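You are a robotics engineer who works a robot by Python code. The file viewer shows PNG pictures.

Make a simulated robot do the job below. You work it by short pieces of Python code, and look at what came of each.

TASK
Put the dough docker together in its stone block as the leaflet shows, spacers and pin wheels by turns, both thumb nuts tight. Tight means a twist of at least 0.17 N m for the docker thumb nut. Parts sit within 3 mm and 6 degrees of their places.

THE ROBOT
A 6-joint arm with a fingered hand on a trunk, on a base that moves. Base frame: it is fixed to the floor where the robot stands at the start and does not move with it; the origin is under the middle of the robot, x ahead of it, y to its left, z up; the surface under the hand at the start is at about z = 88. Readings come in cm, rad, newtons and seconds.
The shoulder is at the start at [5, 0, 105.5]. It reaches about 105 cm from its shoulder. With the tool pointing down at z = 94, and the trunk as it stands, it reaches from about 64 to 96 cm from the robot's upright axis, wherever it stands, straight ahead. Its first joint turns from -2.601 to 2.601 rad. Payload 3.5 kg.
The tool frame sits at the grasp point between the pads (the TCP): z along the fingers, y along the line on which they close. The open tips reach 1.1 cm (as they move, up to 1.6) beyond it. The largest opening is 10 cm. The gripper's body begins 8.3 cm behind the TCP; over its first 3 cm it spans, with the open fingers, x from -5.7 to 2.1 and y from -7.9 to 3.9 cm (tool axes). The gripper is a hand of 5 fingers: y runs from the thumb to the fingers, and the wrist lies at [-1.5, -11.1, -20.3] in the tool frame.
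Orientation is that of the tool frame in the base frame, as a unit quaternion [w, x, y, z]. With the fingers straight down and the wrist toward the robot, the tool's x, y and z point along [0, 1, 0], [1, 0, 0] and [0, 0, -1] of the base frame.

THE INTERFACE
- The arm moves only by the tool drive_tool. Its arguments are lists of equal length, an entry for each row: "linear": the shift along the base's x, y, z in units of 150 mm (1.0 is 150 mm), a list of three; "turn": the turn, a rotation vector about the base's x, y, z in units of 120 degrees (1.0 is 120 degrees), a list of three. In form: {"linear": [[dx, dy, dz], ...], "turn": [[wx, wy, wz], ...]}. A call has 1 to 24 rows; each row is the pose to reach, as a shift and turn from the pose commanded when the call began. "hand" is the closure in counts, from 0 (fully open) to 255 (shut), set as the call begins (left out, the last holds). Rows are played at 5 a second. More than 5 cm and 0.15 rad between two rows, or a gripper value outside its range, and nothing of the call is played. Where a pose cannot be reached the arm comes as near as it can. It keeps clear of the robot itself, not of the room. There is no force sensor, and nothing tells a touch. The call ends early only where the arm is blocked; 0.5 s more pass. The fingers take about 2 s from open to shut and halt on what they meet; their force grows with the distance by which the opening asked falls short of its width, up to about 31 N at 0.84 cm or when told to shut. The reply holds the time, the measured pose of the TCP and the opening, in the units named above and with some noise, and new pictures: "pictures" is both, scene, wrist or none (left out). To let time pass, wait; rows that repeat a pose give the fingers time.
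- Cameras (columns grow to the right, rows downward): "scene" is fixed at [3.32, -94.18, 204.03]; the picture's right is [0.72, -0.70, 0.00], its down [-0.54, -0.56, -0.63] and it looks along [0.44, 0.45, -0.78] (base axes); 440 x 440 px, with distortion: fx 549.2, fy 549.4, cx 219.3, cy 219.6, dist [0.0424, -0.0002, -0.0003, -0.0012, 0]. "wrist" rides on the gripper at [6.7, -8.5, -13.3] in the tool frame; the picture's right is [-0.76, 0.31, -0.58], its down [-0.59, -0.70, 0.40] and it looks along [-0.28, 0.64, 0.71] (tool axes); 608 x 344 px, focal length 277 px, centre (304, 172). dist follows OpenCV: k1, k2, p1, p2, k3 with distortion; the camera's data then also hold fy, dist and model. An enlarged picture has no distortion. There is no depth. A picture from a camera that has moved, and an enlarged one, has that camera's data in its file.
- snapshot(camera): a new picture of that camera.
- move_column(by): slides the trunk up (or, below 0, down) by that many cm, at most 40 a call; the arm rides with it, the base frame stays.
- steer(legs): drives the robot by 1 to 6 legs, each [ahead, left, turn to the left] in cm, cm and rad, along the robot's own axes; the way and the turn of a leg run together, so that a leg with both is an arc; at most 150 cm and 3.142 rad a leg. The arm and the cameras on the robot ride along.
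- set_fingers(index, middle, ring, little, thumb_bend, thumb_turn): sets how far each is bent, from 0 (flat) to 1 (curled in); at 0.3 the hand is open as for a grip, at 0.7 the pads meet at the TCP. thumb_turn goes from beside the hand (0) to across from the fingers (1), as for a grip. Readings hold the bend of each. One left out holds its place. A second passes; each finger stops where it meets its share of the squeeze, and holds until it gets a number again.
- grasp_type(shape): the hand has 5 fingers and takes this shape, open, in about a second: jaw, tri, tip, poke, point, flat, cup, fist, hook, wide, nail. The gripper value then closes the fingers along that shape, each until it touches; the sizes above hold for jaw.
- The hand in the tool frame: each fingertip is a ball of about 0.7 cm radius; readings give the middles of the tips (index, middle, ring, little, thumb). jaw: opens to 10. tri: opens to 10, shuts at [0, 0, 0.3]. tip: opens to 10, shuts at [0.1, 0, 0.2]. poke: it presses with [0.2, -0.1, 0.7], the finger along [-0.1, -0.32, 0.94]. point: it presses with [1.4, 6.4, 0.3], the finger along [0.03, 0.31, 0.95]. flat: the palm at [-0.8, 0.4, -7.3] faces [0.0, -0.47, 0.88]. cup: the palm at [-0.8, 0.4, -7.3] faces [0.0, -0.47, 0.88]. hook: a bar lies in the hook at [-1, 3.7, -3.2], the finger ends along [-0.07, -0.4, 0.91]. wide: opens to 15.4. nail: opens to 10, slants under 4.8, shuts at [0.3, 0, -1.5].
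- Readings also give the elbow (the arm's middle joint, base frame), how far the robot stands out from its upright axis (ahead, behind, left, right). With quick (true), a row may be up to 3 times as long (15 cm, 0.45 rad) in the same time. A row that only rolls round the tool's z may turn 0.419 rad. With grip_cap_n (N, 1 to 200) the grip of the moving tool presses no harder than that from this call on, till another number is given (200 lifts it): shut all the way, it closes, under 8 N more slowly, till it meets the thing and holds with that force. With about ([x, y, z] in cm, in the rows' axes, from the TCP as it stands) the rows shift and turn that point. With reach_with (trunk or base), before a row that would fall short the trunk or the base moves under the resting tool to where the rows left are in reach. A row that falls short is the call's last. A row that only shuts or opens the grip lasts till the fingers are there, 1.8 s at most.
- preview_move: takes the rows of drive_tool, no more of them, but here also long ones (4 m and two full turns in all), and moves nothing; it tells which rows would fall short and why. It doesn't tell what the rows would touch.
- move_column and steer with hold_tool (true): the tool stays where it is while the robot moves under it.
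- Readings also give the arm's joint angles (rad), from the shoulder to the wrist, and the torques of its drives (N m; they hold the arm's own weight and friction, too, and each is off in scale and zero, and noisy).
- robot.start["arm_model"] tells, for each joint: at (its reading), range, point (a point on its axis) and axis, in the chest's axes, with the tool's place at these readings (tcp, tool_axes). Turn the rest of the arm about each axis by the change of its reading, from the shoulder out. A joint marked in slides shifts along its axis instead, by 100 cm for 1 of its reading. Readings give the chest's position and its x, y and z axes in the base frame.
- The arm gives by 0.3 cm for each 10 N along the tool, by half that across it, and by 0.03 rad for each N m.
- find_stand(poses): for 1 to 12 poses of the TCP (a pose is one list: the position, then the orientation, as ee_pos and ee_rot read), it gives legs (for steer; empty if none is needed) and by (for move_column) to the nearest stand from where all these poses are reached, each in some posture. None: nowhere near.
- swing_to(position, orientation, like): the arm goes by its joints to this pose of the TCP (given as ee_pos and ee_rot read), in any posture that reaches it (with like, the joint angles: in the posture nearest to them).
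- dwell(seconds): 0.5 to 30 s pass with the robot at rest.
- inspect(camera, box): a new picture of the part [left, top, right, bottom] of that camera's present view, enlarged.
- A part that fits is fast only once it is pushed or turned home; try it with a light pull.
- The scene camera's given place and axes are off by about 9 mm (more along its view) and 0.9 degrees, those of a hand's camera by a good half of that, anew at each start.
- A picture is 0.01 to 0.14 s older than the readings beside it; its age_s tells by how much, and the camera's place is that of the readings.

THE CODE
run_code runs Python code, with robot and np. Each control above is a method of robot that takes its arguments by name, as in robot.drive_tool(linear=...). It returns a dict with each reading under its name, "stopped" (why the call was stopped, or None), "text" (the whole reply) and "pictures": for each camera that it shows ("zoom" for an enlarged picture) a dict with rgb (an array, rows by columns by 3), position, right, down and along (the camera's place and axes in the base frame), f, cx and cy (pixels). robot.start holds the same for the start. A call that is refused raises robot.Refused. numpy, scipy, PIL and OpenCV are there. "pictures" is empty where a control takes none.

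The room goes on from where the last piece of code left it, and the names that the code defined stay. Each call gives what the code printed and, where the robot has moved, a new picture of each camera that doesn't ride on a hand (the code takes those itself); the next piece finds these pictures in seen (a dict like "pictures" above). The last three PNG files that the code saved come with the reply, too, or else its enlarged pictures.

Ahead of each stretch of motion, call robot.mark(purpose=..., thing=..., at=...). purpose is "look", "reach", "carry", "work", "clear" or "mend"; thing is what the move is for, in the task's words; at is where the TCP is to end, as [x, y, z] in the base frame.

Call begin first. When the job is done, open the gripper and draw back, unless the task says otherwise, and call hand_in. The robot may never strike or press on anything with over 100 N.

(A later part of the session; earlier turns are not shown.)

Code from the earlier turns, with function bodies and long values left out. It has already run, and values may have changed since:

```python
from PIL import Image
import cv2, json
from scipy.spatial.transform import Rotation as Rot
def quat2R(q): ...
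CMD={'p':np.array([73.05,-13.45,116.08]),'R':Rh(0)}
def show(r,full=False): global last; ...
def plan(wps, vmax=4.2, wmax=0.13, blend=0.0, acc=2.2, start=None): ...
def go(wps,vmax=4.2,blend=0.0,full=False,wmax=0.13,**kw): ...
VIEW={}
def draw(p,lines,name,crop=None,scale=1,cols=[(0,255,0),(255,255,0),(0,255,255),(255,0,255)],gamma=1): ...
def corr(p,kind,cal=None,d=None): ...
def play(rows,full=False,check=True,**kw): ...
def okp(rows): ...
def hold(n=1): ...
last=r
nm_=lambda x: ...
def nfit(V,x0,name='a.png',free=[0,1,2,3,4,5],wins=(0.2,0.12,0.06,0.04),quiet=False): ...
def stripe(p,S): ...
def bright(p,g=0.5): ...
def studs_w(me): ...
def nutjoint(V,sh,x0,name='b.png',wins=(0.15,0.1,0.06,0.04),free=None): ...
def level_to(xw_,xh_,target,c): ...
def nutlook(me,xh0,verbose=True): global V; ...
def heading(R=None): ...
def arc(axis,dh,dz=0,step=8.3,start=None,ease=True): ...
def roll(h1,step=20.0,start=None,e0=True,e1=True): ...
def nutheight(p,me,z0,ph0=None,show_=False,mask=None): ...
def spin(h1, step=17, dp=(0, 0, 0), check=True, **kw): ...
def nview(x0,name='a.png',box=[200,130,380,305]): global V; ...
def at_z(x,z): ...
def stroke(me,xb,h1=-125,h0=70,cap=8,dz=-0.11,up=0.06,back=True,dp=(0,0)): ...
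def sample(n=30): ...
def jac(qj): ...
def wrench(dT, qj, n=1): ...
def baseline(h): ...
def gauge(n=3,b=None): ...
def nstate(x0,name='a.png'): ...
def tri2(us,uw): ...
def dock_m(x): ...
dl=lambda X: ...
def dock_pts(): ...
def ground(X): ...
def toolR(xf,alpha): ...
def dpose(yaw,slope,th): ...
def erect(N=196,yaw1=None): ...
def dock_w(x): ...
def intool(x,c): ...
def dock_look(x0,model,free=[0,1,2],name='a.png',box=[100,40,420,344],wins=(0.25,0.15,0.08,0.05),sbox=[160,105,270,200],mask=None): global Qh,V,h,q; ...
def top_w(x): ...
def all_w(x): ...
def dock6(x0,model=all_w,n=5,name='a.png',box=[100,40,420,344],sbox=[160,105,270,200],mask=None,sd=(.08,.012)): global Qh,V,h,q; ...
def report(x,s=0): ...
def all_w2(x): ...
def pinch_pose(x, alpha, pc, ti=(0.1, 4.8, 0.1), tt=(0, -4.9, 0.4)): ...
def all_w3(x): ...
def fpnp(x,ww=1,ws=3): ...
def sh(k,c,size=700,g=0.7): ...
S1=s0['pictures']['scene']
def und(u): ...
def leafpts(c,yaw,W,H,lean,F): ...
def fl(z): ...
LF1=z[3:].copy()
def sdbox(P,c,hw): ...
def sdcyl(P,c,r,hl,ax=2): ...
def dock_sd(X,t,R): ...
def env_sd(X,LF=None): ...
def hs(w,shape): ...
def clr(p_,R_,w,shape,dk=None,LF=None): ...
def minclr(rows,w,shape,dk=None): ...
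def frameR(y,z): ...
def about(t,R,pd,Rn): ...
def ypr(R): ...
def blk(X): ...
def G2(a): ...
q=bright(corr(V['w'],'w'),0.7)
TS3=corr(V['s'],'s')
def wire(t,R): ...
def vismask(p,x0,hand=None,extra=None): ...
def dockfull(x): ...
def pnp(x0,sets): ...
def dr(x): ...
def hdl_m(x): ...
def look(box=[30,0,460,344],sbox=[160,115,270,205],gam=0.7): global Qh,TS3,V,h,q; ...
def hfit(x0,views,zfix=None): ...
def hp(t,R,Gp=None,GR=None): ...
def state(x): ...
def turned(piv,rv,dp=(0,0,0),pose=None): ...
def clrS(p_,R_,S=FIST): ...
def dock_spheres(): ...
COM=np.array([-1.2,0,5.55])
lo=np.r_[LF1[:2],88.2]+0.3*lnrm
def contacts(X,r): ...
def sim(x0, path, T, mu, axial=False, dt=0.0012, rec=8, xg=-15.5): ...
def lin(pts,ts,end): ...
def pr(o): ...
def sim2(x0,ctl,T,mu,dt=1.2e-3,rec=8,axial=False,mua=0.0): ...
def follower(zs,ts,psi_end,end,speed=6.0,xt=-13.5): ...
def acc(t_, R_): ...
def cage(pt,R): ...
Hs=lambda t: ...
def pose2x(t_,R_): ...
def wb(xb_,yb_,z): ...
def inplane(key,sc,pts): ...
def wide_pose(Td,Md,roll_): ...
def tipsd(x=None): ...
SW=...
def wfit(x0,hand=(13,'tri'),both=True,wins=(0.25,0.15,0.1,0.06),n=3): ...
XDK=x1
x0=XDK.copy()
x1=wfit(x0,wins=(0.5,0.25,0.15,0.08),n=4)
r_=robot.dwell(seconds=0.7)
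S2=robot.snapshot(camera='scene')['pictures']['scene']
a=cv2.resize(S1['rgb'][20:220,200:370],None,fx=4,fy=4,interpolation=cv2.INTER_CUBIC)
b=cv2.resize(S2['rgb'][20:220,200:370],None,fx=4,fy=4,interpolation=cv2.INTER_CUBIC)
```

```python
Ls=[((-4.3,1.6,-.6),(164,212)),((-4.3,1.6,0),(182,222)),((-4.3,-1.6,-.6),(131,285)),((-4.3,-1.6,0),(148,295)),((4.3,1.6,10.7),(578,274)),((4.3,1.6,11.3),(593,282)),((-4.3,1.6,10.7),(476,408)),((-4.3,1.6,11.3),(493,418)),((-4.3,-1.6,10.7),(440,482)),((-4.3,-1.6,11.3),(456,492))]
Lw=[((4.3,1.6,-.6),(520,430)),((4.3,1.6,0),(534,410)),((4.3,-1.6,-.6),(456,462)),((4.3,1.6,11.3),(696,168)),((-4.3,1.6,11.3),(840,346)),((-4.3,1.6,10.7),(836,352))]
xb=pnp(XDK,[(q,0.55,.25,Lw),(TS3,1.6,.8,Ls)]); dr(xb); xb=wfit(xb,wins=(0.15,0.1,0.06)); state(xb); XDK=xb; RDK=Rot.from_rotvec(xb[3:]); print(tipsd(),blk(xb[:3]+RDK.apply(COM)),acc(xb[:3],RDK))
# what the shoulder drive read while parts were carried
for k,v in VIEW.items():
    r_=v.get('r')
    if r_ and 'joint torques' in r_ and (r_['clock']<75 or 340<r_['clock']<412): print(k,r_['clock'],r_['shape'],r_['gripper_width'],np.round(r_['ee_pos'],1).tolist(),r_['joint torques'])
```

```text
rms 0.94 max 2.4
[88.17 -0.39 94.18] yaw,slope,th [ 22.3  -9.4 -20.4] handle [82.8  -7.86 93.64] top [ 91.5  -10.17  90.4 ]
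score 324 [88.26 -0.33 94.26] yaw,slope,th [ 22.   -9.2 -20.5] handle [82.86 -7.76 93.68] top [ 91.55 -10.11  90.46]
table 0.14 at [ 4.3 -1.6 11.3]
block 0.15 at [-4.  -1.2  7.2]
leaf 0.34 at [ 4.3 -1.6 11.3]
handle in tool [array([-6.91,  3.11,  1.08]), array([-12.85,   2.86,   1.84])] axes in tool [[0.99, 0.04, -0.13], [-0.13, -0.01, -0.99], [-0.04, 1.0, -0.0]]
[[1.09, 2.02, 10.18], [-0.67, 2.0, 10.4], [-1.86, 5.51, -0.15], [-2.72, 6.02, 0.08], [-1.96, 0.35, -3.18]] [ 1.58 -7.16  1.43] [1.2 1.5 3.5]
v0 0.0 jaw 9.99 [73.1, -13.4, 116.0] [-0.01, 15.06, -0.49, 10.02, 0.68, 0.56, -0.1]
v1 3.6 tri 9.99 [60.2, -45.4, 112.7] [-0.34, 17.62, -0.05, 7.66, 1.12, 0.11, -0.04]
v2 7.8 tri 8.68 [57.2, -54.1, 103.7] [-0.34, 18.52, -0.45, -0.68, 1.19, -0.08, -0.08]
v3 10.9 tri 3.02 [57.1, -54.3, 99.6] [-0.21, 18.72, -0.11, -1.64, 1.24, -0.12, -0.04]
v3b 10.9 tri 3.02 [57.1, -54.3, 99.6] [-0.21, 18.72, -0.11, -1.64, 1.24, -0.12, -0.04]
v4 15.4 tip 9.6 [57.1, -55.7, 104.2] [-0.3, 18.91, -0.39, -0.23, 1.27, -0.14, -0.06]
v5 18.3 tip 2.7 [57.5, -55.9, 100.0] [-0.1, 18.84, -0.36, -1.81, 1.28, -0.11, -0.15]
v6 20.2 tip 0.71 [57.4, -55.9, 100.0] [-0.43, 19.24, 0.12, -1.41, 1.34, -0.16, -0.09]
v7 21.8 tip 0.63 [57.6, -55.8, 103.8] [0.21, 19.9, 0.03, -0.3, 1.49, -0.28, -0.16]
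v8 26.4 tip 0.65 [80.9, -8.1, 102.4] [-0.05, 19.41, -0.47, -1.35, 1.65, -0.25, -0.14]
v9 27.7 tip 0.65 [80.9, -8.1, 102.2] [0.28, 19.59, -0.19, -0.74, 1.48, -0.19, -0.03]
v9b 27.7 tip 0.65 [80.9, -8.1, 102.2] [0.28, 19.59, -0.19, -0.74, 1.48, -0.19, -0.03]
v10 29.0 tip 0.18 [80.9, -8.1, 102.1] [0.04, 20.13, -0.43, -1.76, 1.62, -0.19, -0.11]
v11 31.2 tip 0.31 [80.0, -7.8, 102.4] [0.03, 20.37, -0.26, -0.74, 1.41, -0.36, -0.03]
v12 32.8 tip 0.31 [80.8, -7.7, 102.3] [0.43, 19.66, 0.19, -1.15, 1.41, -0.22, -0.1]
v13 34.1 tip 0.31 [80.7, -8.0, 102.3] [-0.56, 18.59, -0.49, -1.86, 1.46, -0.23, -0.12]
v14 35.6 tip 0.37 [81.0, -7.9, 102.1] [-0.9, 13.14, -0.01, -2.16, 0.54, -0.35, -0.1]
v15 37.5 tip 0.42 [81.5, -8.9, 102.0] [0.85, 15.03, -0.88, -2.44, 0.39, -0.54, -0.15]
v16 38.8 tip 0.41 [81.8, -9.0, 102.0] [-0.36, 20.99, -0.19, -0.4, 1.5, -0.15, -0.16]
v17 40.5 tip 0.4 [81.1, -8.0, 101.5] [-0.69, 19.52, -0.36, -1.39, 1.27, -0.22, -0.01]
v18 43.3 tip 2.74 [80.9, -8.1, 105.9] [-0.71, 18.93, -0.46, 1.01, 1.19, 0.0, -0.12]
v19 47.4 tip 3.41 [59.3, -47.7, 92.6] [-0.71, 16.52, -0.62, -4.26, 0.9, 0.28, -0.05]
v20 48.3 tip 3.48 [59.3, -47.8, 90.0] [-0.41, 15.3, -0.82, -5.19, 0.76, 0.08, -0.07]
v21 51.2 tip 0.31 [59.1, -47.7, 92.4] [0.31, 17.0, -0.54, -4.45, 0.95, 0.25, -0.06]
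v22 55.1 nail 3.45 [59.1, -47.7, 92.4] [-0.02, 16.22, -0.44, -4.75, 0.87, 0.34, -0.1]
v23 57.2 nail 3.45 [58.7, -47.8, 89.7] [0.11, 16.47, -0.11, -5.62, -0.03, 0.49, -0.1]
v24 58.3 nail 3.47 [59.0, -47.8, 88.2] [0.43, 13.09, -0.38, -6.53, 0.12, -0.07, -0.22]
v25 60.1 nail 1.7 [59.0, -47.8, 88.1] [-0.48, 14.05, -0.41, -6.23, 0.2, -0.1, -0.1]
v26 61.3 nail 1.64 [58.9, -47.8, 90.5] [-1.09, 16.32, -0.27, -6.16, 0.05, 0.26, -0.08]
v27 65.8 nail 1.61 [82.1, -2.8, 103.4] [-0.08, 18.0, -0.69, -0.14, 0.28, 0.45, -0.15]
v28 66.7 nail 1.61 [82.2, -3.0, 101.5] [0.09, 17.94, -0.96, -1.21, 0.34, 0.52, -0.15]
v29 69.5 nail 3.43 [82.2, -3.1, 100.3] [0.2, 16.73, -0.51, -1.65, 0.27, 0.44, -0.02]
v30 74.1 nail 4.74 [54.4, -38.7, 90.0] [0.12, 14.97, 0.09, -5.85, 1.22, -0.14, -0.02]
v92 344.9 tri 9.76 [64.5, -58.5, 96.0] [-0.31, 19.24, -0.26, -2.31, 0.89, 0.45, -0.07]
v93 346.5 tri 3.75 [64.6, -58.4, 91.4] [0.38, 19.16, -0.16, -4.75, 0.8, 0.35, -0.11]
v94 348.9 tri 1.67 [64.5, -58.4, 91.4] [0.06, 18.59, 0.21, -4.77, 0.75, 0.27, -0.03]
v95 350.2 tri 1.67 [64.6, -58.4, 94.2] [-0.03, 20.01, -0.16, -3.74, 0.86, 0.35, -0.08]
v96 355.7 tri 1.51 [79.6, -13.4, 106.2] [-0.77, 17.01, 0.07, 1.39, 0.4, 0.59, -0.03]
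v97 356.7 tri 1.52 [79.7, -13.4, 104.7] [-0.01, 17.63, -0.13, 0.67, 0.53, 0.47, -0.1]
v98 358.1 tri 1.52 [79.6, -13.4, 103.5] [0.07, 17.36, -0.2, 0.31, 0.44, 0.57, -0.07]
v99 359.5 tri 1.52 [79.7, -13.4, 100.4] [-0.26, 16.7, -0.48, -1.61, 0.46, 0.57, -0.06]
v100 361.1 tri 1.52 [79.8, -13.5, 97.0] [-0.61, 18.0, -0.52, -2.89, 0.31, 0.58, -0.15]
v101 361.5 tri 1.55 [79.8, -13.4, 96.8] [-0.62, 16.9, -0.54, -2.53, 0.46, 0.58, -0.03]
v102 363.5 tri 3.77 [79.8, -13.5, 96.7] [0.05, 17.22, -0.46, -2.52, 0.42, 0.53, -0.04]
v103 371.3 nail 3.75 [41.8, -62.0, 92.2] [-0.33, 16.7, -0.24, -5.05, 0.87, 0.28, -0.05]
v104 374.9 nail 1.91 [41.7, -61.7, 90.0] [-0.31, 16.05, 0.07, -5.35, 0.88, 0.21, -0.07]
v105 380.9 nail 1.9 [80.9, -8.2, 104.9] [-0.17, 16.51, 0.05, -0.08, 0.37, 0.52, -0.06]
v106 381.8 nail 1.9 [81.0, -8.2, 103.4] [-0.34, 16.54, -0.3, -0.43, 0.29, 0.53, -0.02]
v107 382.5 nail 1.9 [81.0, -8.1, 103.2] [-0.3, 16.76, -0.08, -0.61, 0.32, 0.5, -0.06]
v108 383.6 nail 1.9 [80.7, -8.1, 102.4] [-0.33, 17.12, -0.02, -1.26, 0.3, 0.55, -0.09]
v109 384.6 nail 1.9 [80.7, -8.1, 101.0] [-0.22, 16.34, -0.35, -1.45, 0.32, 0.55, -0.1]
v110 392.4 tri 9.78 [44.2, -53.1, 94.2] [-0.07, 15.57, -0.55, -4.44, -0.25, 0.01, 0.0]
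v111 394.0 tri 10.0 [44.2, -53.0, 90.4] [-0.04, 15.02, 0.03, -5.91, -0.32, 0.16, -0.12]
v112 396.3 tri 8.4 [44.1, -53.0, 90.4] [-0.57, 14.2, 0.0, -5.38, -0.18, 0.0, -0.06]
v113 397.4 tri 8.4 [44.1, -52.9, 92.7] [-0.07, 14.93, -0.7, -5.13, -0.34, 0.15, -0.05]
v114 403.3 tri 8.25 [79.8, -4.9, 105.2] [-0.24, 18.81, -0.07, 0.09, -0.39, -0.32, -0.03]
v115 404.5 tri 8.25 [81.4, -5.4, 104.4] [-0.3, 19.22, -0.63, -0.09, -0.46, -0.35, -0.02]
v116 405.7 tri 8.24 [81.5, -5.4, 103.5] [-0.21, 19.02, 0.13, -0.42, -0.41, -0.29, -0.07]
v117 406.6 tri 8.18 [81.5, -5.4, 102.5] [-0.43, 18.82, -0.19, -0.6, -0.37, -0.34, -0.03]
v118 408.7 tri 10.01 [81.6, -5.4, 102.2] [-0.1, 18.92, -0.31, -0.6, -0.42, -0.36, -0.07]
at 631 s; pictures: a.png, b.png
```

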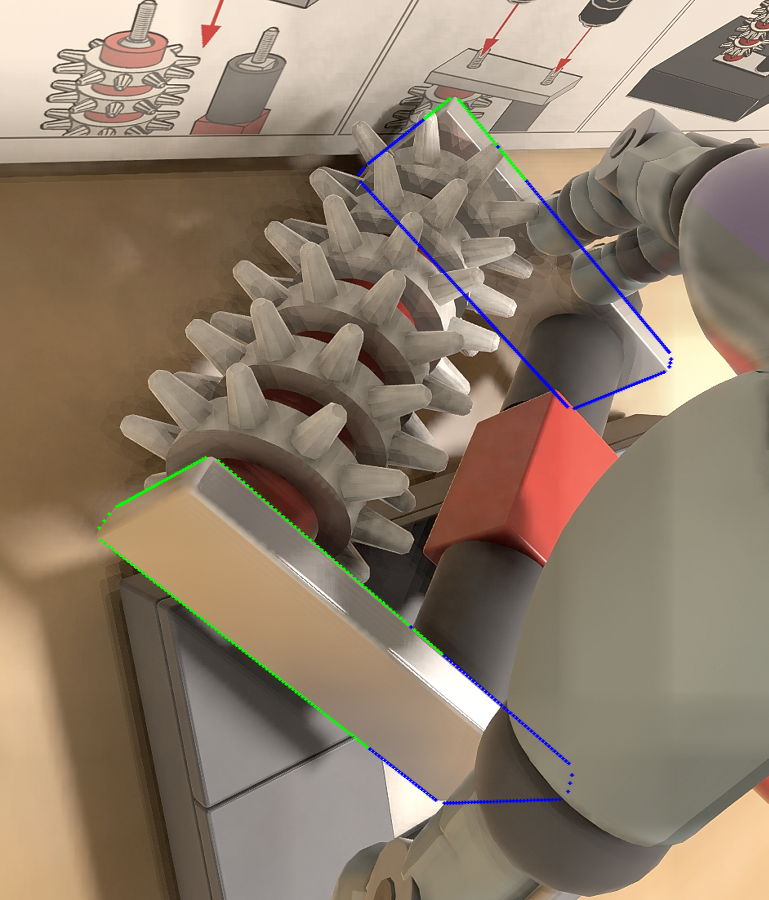

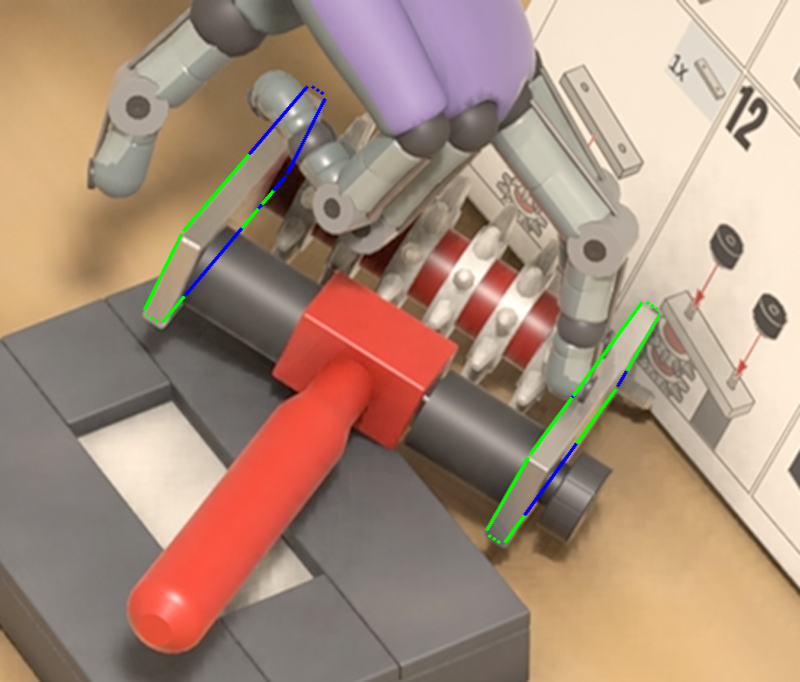

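```python
key=list(VIEW)[-1]; Rm=quat2R(last['ee_rot']); pm=np.array(last['ee_pos'])
def circ(c,r,p):
    d=c-p['position']; d/=np.linalg.norm(d); a=np.cross(d,[0,0,1.]); a/=np.linalg.norm(a); b=np.cross(d,a); t=np.linspace(0,6.29,24); return c+r*(np.outer(np.cos(t),a)+np.outer(np.sin(t),b))
f=np.array(last['fingertips'])
L=[circ(pm+Rm.apply(v),0.7,TS3) for v in f]+[circ(pm+Rm.apply(v[:3]),v[3],TS3) for v in[(-2.8,1.6,-3.6,.9),(-4.3,.9,-4.5,.85)]]
im=draw(bright(TS3,0.7),L,None,crop=[30,0,380,260],scale=3); Image.fromarray(im).save('a.png')
a=np.linspace(0,6.29,30); L=[XDK[:3]+RDK.apply(np.c_[0*a+x_,r_*np.cos(a),5.25+r_*np.sin(a)]) for x_,r_ in[(-4.0,.7),(-5.3,.7),(-6.9,1.1),(-15.5,1.1)]]
im=draw(bright(TS3,0.7),L,None,crop=[50,130,330,390],scale=3.5); Image.fromarray(im).save('b.png')
v=VIEW['v162']; qq=bright(corr(v['w'],'w'),0.7); xx=np.r_[84.2,-6.3,94.42,dpose(59.2,1.2,-24.3).as_rotvec()]; Rx=Rot.from_rotvec(xx[3:])
draw(qq,[xx[:3]+Rx.apply(np.c_[0*a+x_,r_*np.cos(a),5.4+r_*np.sin(a)]) for x_,r_ in[(-4.0,.7),(-5.3,.7),(-6.9,1.1)]],'c.png',crop=[750,550,1300,1050],scale=1.5)
```

```text
at 631 s; pictures: a.png, b.png, c.png
```

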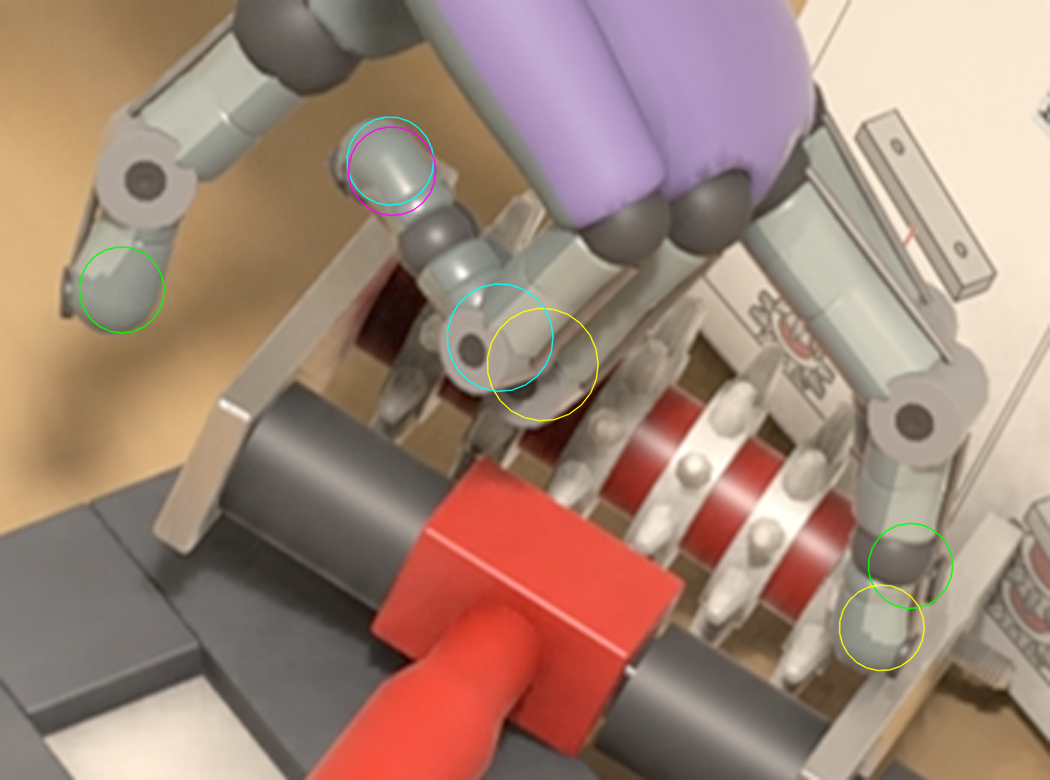

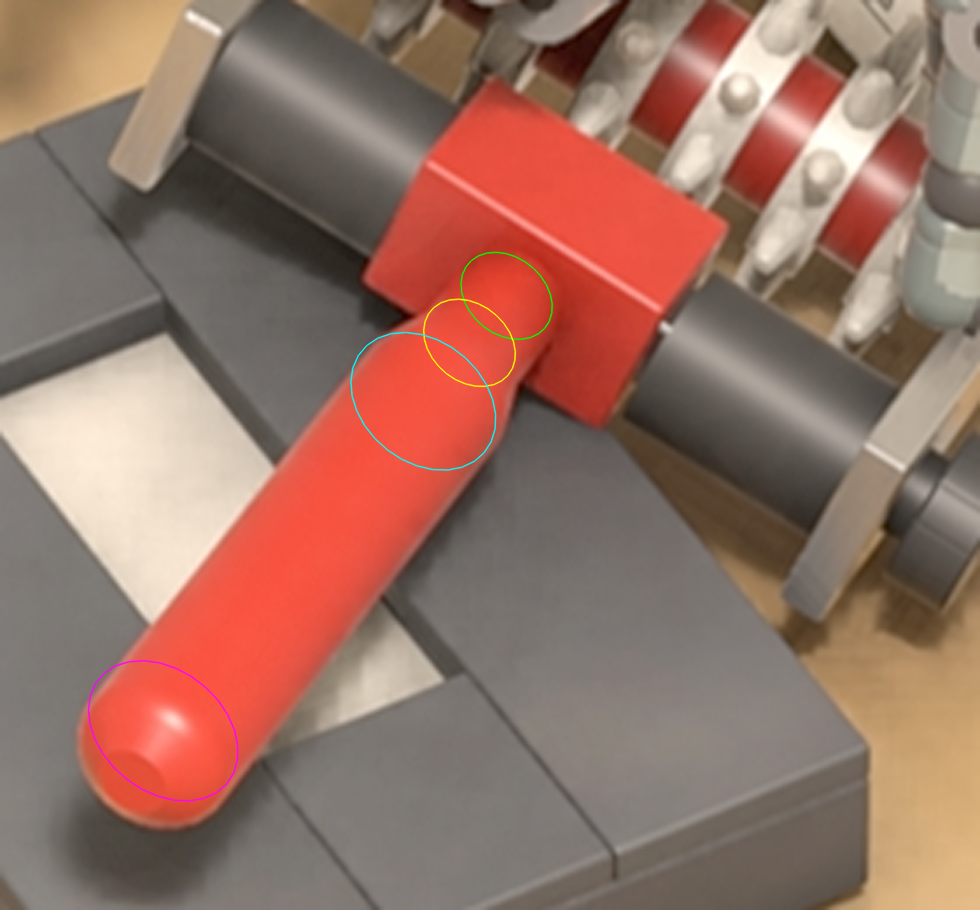

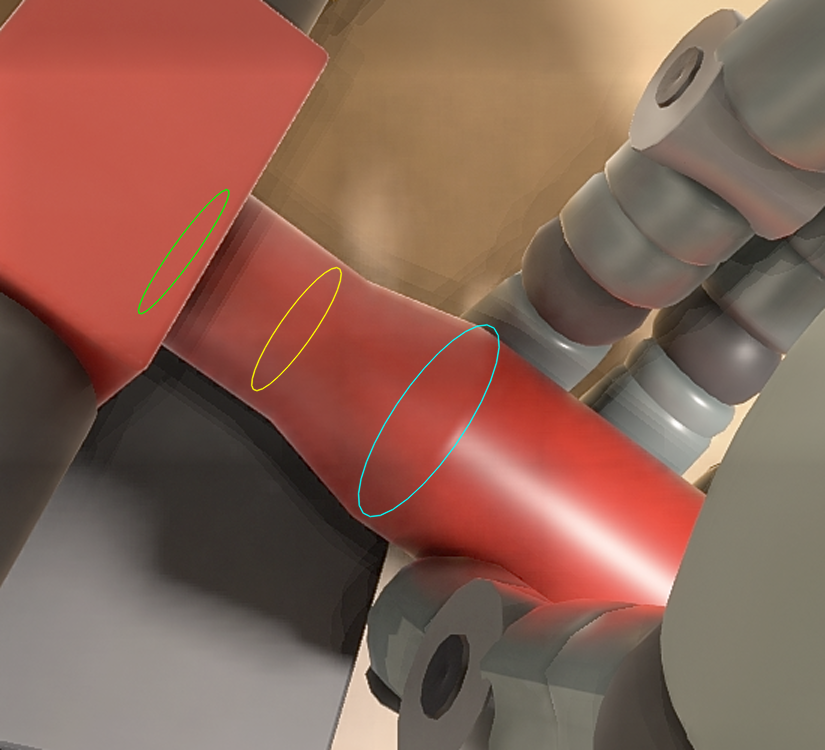

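```python
LF1[0]+=0.17; LF1[2]+=np.radians(0.45); lo=lo+[0.17,0,0]
def neck_pose(rel_slope=12,tilt=10,depth=1.1,xi=-5.0):
    R=Rot.from_rotvec([np.radians(-tilt),0,0])*Rot.from_rotvec([0,0,np.radians(rel_slope)])*frameR([0,0,1],[0,-1,0])
    return np.array([xi,0,5.25])-R.apply([0.87,0,0.35-depth]),R
def tri_s(w):
    S=hs(w,'tri'); S[6:12]=[(-2.3,-2.0,-4.7,.7),(-2.6,-.6,-3.7,.78),(-2.8,1.5,-3.55,.9),(-3.3,-1.9,-5.4,.7),(-3.9,-.7,-4.6,.72),(-4.4,.7,-4.4,.85)]
    h_=w/2; S[12:15]=[(0,-h_-.65,.3,.72),(0.4,-min(5.6,h_*.62+2.55),-1.95,.95),(-.4,-min(5.6,h_*.62+2.55),-1.95,.95)]
    S[:,:][np.all(np.isclose(S[:,:3],[0,-6.0,-4.5]),1)]=(0,-4.6,-5.0,1.3); return S
def full(p_,R_,S,t_,Rd):
    X=p_+R_.apply(S[:,:3]); o=env_sd(X); o.update(dock_sd(X,t_,Rd)); return {k:float((v-S[:,3]).min().round(2)) for k,v in o.items()}
G4p,G4R=neck_pose(); pn,Rn=hp(XDK[:3],RDK,G4p,G4R); print(pn,heading(Rn),Rn.apply([0,0,1]),'handle in tool',G4R.inv().apply([1,0,0]),G4R.inv().apply([0,0,1]))
for w in(3.4,1.0): print(w,full(pn,Rn,tri_s(w),XDK[:3],RDK))
pre=pn-Rn.apply([0.3,0,5.0]); print(full(pre,Rn,tri_s(10),XDK[:3],RDK))
rows=plan([(CMD['p']+RDK.apply([0,3.2,0]),None,1.5),(pre+[1.5,1.0,1.2],None,2.0),(pre,Rn,1.5)],blend=0.8,wmax=0.1); print(len(rows),okp(rows+[(pn,Rn)]))
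for r_ in rows: print(r_[0].round(1),min(full(*r_,SW,XDK[:3],RDK).items(),key=lambda t:t[1]))
```

```text
[84.42 -7.   92.47] -69.69576013437626 [-0.02  0.18 -0.98] handle in tool [0.98 0.   0.21] [-0.04  0.98  0.17]
3.4 {'table': 2.86, 'block': -0.19, 'leaf': 9.01, 'base': 1.12, 'top': 1.89, 'slv': 0.22, 'hub': 0.32, 'whl': 4.11, 'hdl': 0.34, 'nut': 2.64, 'stud': 7.27}
1.0 {'table': 3.07, 'block': 0.02, 'leaf': 9.59, 'base': 1.57, 'top': 2.21, 'slv': 0.29, 'hub': 0.13, 'whl': 4.12, 'hdl': 0.16, 'nut': 3.31, 'stud': 7.78}
{'table': 7.16, 'block': 4.11, 'leaf': 9.31, 'base': 2.14, 'top': 2.95, 'slv': 3.14, 'hub': 4.38, 'whl': 6.64, 'hdl': 4.84, 'nut': 4.01, 'stud': 9.02}
10 (False, 'would fall short: row 1, 2 (row 1: joint 3 at its end (1 is at the shoulder); short by 0.7 cm and 0.0 rad; another posture of the arm reaches the last pose; with reach_with the robot looks for a place from which the rows are in reach)\nfingertips at the last pose, as now bent (base frame): [[87.8, -14.9, 93.1], [86.3, -15.6, 92.7], [81.7, -6.7, 97.8], [80.9, -7.3, 98.2], [81.2, -2.8, 93.3]]')
[89.2 -2.5 94.9] ('whl', 0.36)
[89.5 -2.9 96.2] ('whl', 1.51)
[89.  -3.7 97.1] ('whl', 2.72)
[87.8 -5.  97.6] ('base', 3.07)
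[86.5 -6.2 98.2] ('base', 3.64)
[85.6 -7.1 98.5] ('base', 4.2)
[85.3 -7.3 98.2] ('base', 3.94)
[84.9 -7.6 97.9] ('base', 3.73)
[84.5 -7.8 97.6] ('base', 3.64)
[84.2 -8.  97.4] ('base', 3.64)
at 631 s; pictures: scene
```

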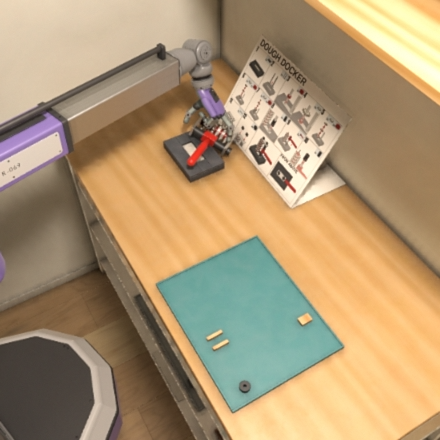

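```python
G4p,G4R=neck_pose(12,14,0.95); pn,Rn=hp(XDK[:3],RDK,G4p,G4R); print(pn,heading(Rn),Rn.apply([0,0,1]))
for w in(3.2,1.0): print(w,full(pn,Rn,tri_s(w),XDK[:3],RDK))
pre=pn-Rn.apply([0.3,0,5.0]); print(full(pre,Rn,tri_s(10),XDK[:3],RDK))
Rm_=Rot.from_rotvec((Rn*CMD['R'].inv()).as_rotvec()*0.4)*CMD['R']
rows=plan([(CMD['p']+RDK.apply([-0.3,3.2,0]),Rm_,1.5),(pre+[1.5,1.0,1.0],Rn,2.0),(pre,Rn,1.5)],blend=0.8,wmax=0.1); ok,t=okp(rows+[(pn,Rn)]); print(len(rows),t)
for r_ in rows[:4]: print(r_[0].round(1),min(full(*r_,SW,XDK[:3],RDK).items(),key=lambda t:t[1]))
if ok:
    robot.mark(purpose='mend',thing='neck of the fallen docker\'s handle',at=[float(v) for v in pn])
    play(rows); show(robot.grasp_type(shape='tri'))
    look(box=[0,0,500,344],sbox=[175,105,285,195]); XDK=wfit(XDK,hand=(10,'tri'),wins=(0.2,0.1,0.06)); RDK=Rot.from_rotvec(XDK[3:])
```

```text
[84.44 -7.08 92.61] -69.04167127121539 [ 0.    0.12 -0.99]
3.2 {'table': 3.16, 'block': 0.11, 'leaf': 9.11, 'base': 1.14, 'top': 2.09, 'slv': 0.19, 'hub': 0.29, 'whl': 4.12, 'hdl': 0.48, 'nut': 2.87, 'stud': 7.32}
1.0 {'table': 3.29, 'block': 0.24, 'leaf': 9.76, 'base': 1.48, 'top': 2.6, 'slv': 0.25, 'hub': 0.16, 'whl': 4.13, 'hdl': 0.05, 'nut': 3.64, 'stud': 7.87}
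{'table': 7.73, 'block': 4.68, 'leaf': 9.65, 'base': 2.12, 'top': 3.45, 'slv': 3.08, 'hub': 4.53, 'whl': 6.83, 'hdl': 4.92, 'nut': 4.5, 'stud': 9.33}
7 every row is in reach
fingertips at the last pose, as now bent (base frame): [[87.9, -14.9, 93.8], [86.4, -15.6, 93.4], [81.6, -6.5, 97.8], [80.8, -7.0, 98.2], [81.2, -2.8, 93.1]]
[89.1 -2.5 95. ] ('whl', 0.75)
[89.3 -3.  96.3] ('whl', 2.45)
[88.6 -3.9 97.2] ('base', 2.49)
[87.4 -5.1 97.8] ('base', 2.11)
t 632.7 pos [84.22, -7.78, 97.75] err [0.08 0.01 0.19] rot(deg) [-0.31  0.92 -0.2 ] w 12.75 stopped None
t 633.6 pos [84.19, -7.75, 97.78] err [0.05 0.04 0.22] rot(deg) [-0.42  0.91 -0.34] w 9.95 stopped None
[[0.96, 5.63, -0.05], [-0.89, 6.04, 0.14], [-2.32, -1.84, -4.31], [-3.31, -1.6, -5.03], [-0.02, -5.74, 0.23]]
score 319 [88.2  -0.38 94.23] yaw,slope,th [ 22.6 -12.5 -19.6] handle [82.88 -7.9  94.17] top [ 91.44 -10.25  90.62]
at 634 s; pictures: scene, a.png, b.png
```

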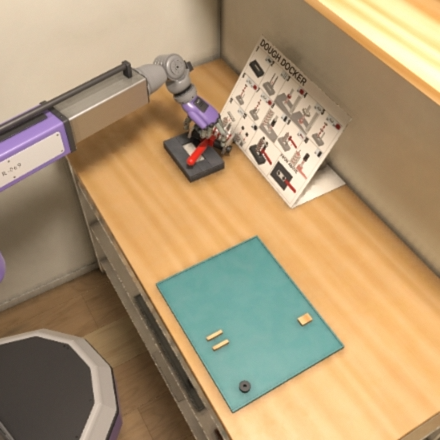

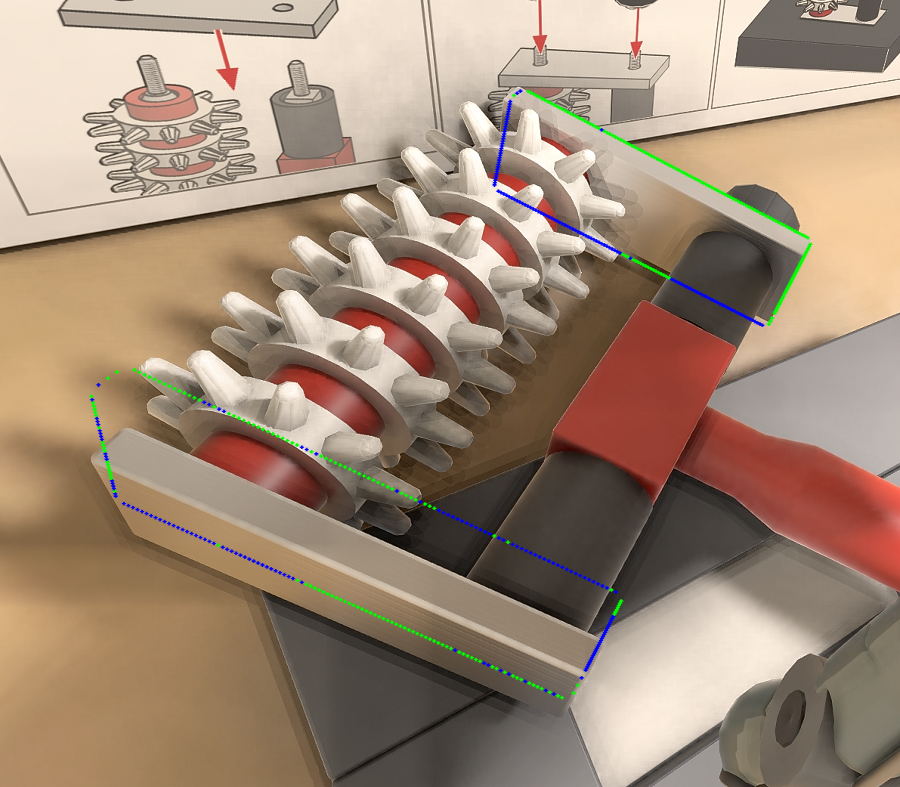

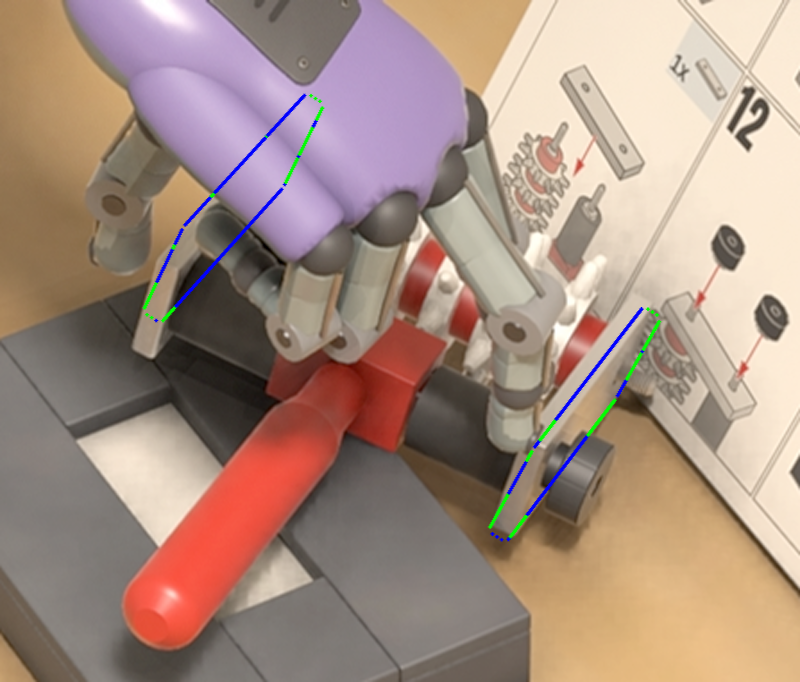

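```python
x0=np.r_[87.8,0.2,93.2,dpose(23,-12,-12).as_rotvec()]
XDK=wfit(x0,hand=(10,'tri'),wins=(0.5,0.3,0.15,0.1,0.06),n=5); RDK=Rot.from_rotvec(XDK[3:]); state(XDK)
a=np.linspace(0,6.29,30); draw(q,wire(XDK[:3],RDK)+[XDK[:3]+RDK.apply(np.c_[0*a+x_,r_*np.cos(a),5.25+r_*np.sin(a)]) for x_,r_ in[(-5.65,.78),(-6.8,1.1)]],'c.png',scale=0.6)
```

```text
score 495 [87.75 -0.04 93.34] yaw,slope,th [ 22.9 -11.9 -12.8] handle [82.66 -7.7  93.78] top [ 91.46 -10.12  90.95]
table 0.19 at [ 3.5 -2.5  9.2]
block -0.1 at [ 1.4 -2.3  1.2]
leaf 0.55 at [ 4.3 -1.6 11.3]
handle in tool [array([-0.96, -0.05,  4.15]), array([-6.78,  0.06,  2.71])] axes in tool [[0.97, -0.02, 0.24], [0.24, 0.11, -0.96], [-0.01, 0.99, 0.11]]
at 634 s; pictures: a.png, b.png, c.png
```

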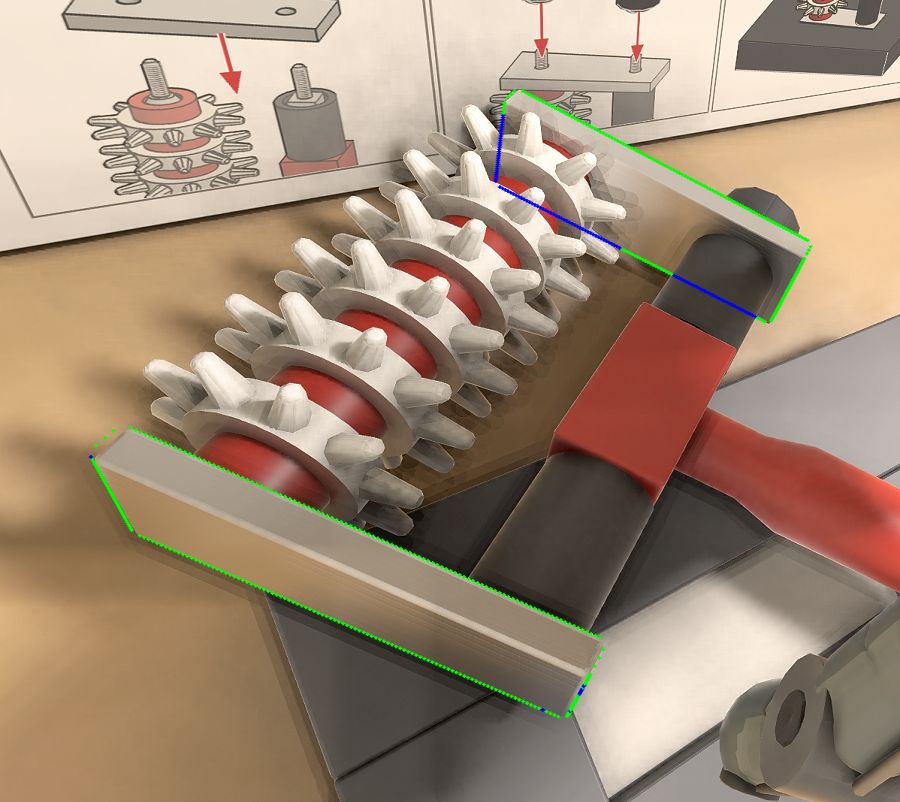

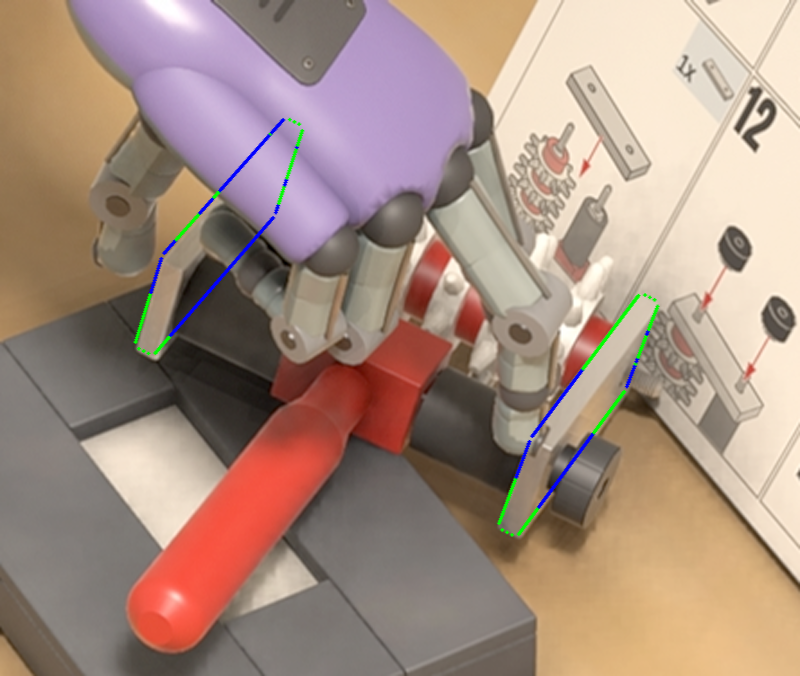

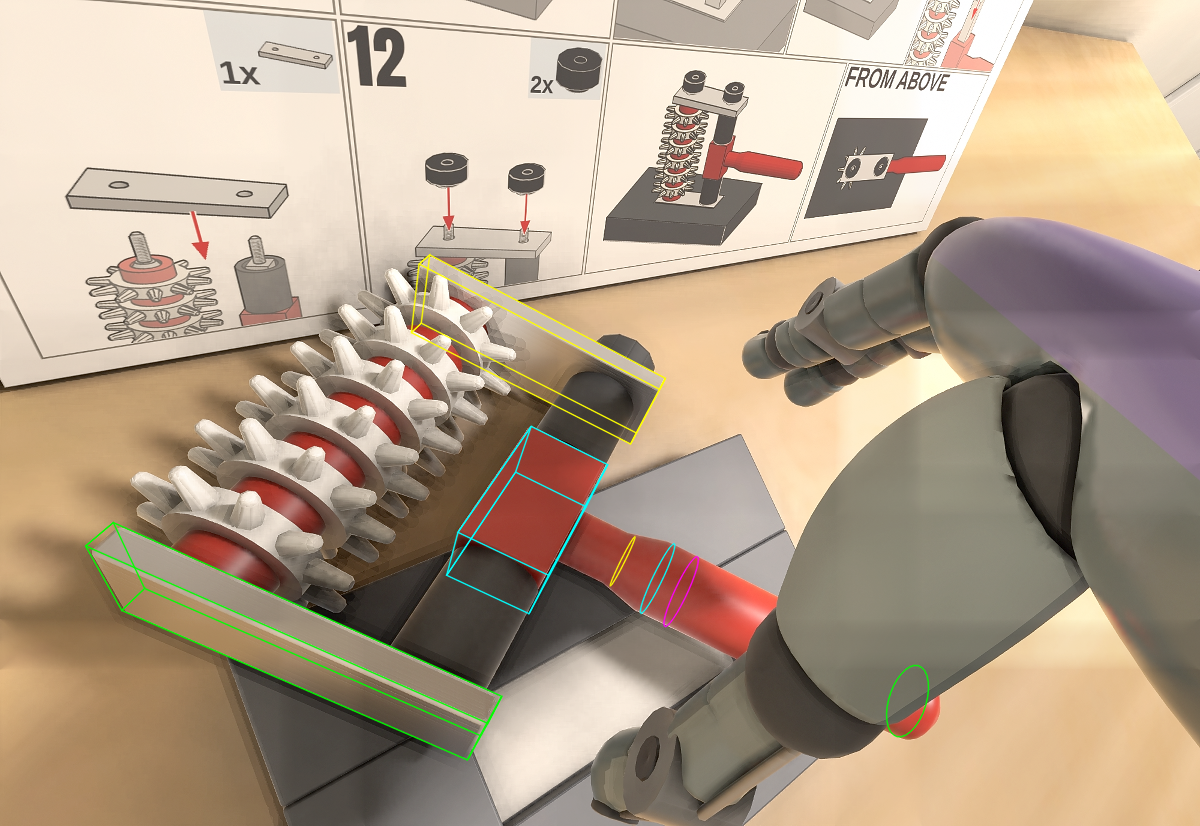

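```python
G4p,G4R=neck_pose(13,10,1.0,-5.05); G4p=G4p+[0,0,0.08]; pn,Rn=hp(XDK[:3],RDK,G4p,G4R); print(pn,heading(Rn),Rn.apply([0,0,1]))
for w in(3.3,1.0): print(w,full(pn,Rn,tri_s(w),XDK[:3],RDK))
err=np.array([0.03,0.03,0.15]); pc_=pn-err
robot.mark(purpose='mend',thing='neck of the fallen docker\'s handle',at=[float(v) for v in pn])
play(hold(2)+plan([(pc_-Rn.apply([0.3,0,2.4]),Rn,0.6),(pc_,Rn,0.5)],blend=0.4),hand=171,grip_cap_n=7)
look(box=[0,0,500,344],sbox=[175,115,265,190]); print(tipsd()); draw(q,wire(XDK[:3],RDK),'a.png',scale=0.6); draw(bright(TS3,0.7),[],'b.png',scale=2); print(last['joint torques'])
```

```text
[84.19 -7.15 92.56] -67.6479452692063 [-0.    0.05 -1.  ]
3.3 {'table': 3.28, 'block': 0.23, 'leaf': 9.28, 'base': 1.25, 'top': 1.91, 'slv': 0.25, 'hub': 0.37, 'whl': 4.15, 'hdl': 0.34, 'nut': 2.66, 'stud': 7.31}
1.0 {'table': 3.34, 'block': 0.29, 'leaf': 9.95, 'base': 1.73, 'top': 2.25, 'slv': 0.31, 'hub': 0.19, 'whl': 4.17, 'hdl': 0.16, 'nut': 3.37, 'stud': 7.83}
t 638.0 pos [84.29, -7.09, 92.48] err [0.13 0.09 0.07] rot(deg) [-0.44  0.91 -0.27] w 3.25 stopped None
[[0.72, 2.4, 0.38], [-0.88, 2.28, 0.36], [-2.37, -1.69, -4.18], [-3.33, -1.6, -4.85], [0.01, -2.4, 0.33]]
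[[-4.86, -0.68, 7.88], [-6.42, -1.01, 7.81], [-8.8, 2.37, 3.17], [-9.88, 2.83, 3.17], [-5.53, -1.61, 3.16]]
[-0.12, 17.69, -0.42, -4.74, -0.31, -0.07, -0.08]
at 638 s; pictures: scene, a.png, b.png
```

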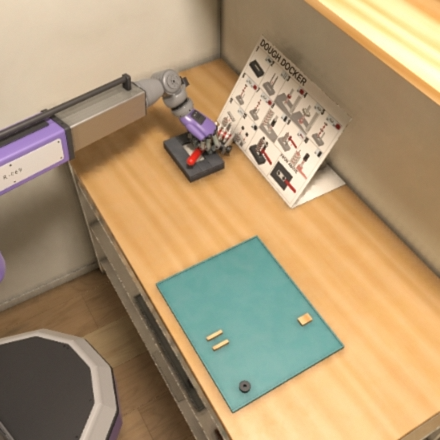

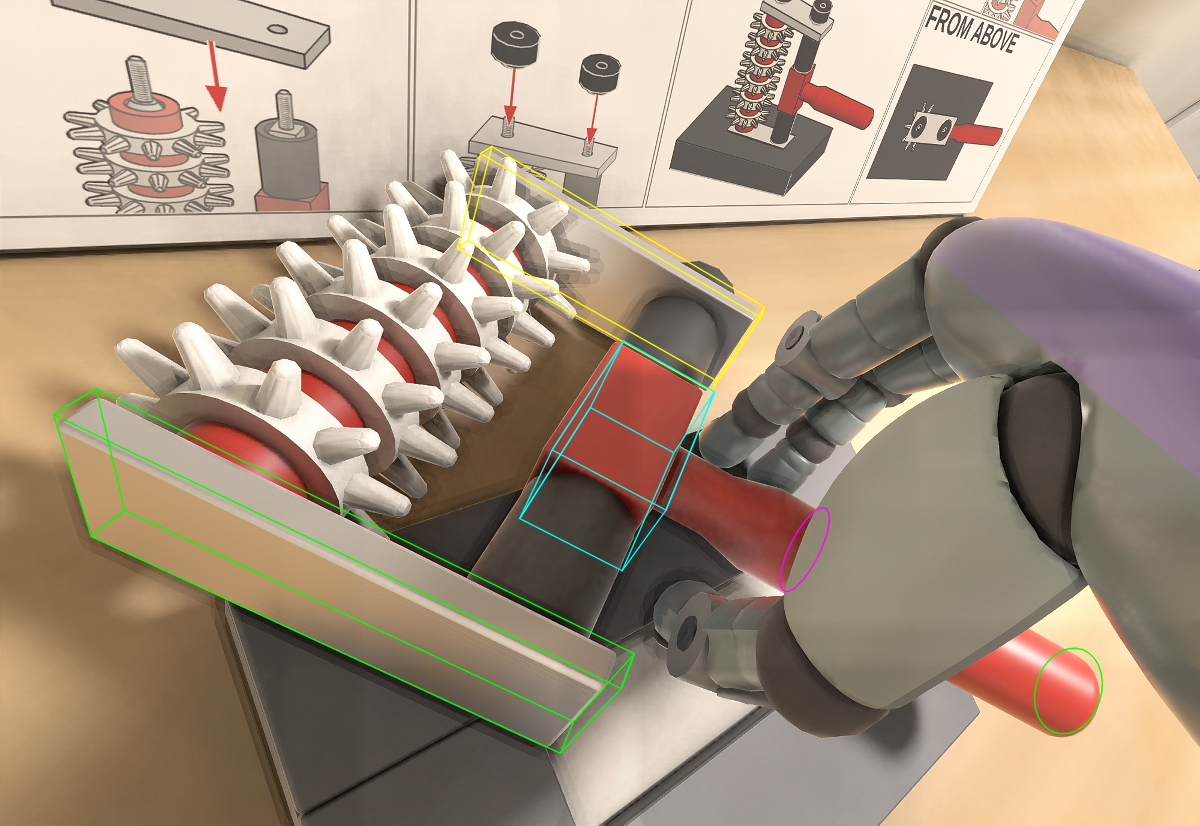

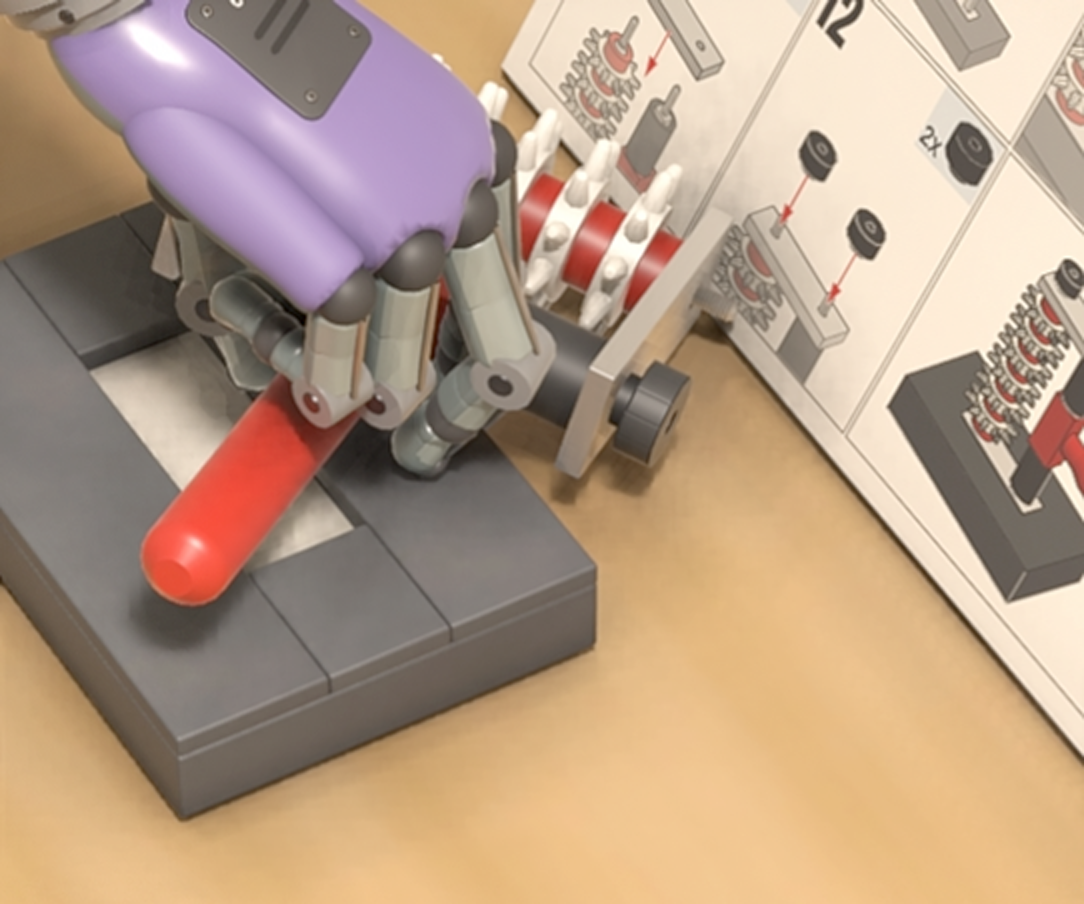

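```python
play(hold(1),hand=247,grip_cap_n=7.5); print(last['fingertips'],last['bend'])
r_=robot.dwell(seconds=1.0); show(r_); print(r_['bend'],r_['joint torques'])
look(box=[0,0,500,344],sbox=[175,115,265,190]); x1=wfit(XDK,hand=(1,'tri'),both=False,wins=(0.3,0.15,0.08)); print(tipsd(x1)); draw(bright(TS3,0.7),[],'b.png',scale=2)
```

```text
t 639.7 pos [84.28, -7.11, 92.48] err [0.12 0.07 0.07] rot(deg) [-0.44  0.91 -0.27] w 1.17 stopped None
[[0.91, 1.2, 0.28], [-0.82, 1.23, 0.26], [-2.33, -1.8, -4.45], [-3.19, -1.62, -5.24], [-0.05, -1.21, 0.17]] [0.66, 0.67, 0.96, 0.98, 0.65, 1.0]
t 640.7 pos [84.28, -7.11, 92.49] err [0.12 0.07 0.08] rot(deg) [-0.44  0.91 -0.4 ] w 1.12 stopped None
[0.66, 0.67, 1.0, 1.0, 0.66, 1.0] [-0.62, 18.43, -0.34, -4.19, -0.27, -0.03, -0.08]
[[0.91, 1.2, 0.28], [-0.82, 1.23, 0.26], [-2.34, -1.84, -5.29], [-3.25, -1.72, -5.98], [0.11, -1.33, 0.33]]
score 419 [87.86  0.   93.04] yaw,slope,th [ 22.6 -11.8 -12.3] handle [82.73 -7.64 93.52] top [ 91.54 -10.11  90.75]
[[-4.85, -0.52, 6.65], [-6.54, -0.84, 6.73], [-9.17, 3.69, 2.85], [-10.2, 4.19, 2.88], [-5.61, -1.15, 4.19]]
at 641 s; pictures: scene, a.png, b.png
```

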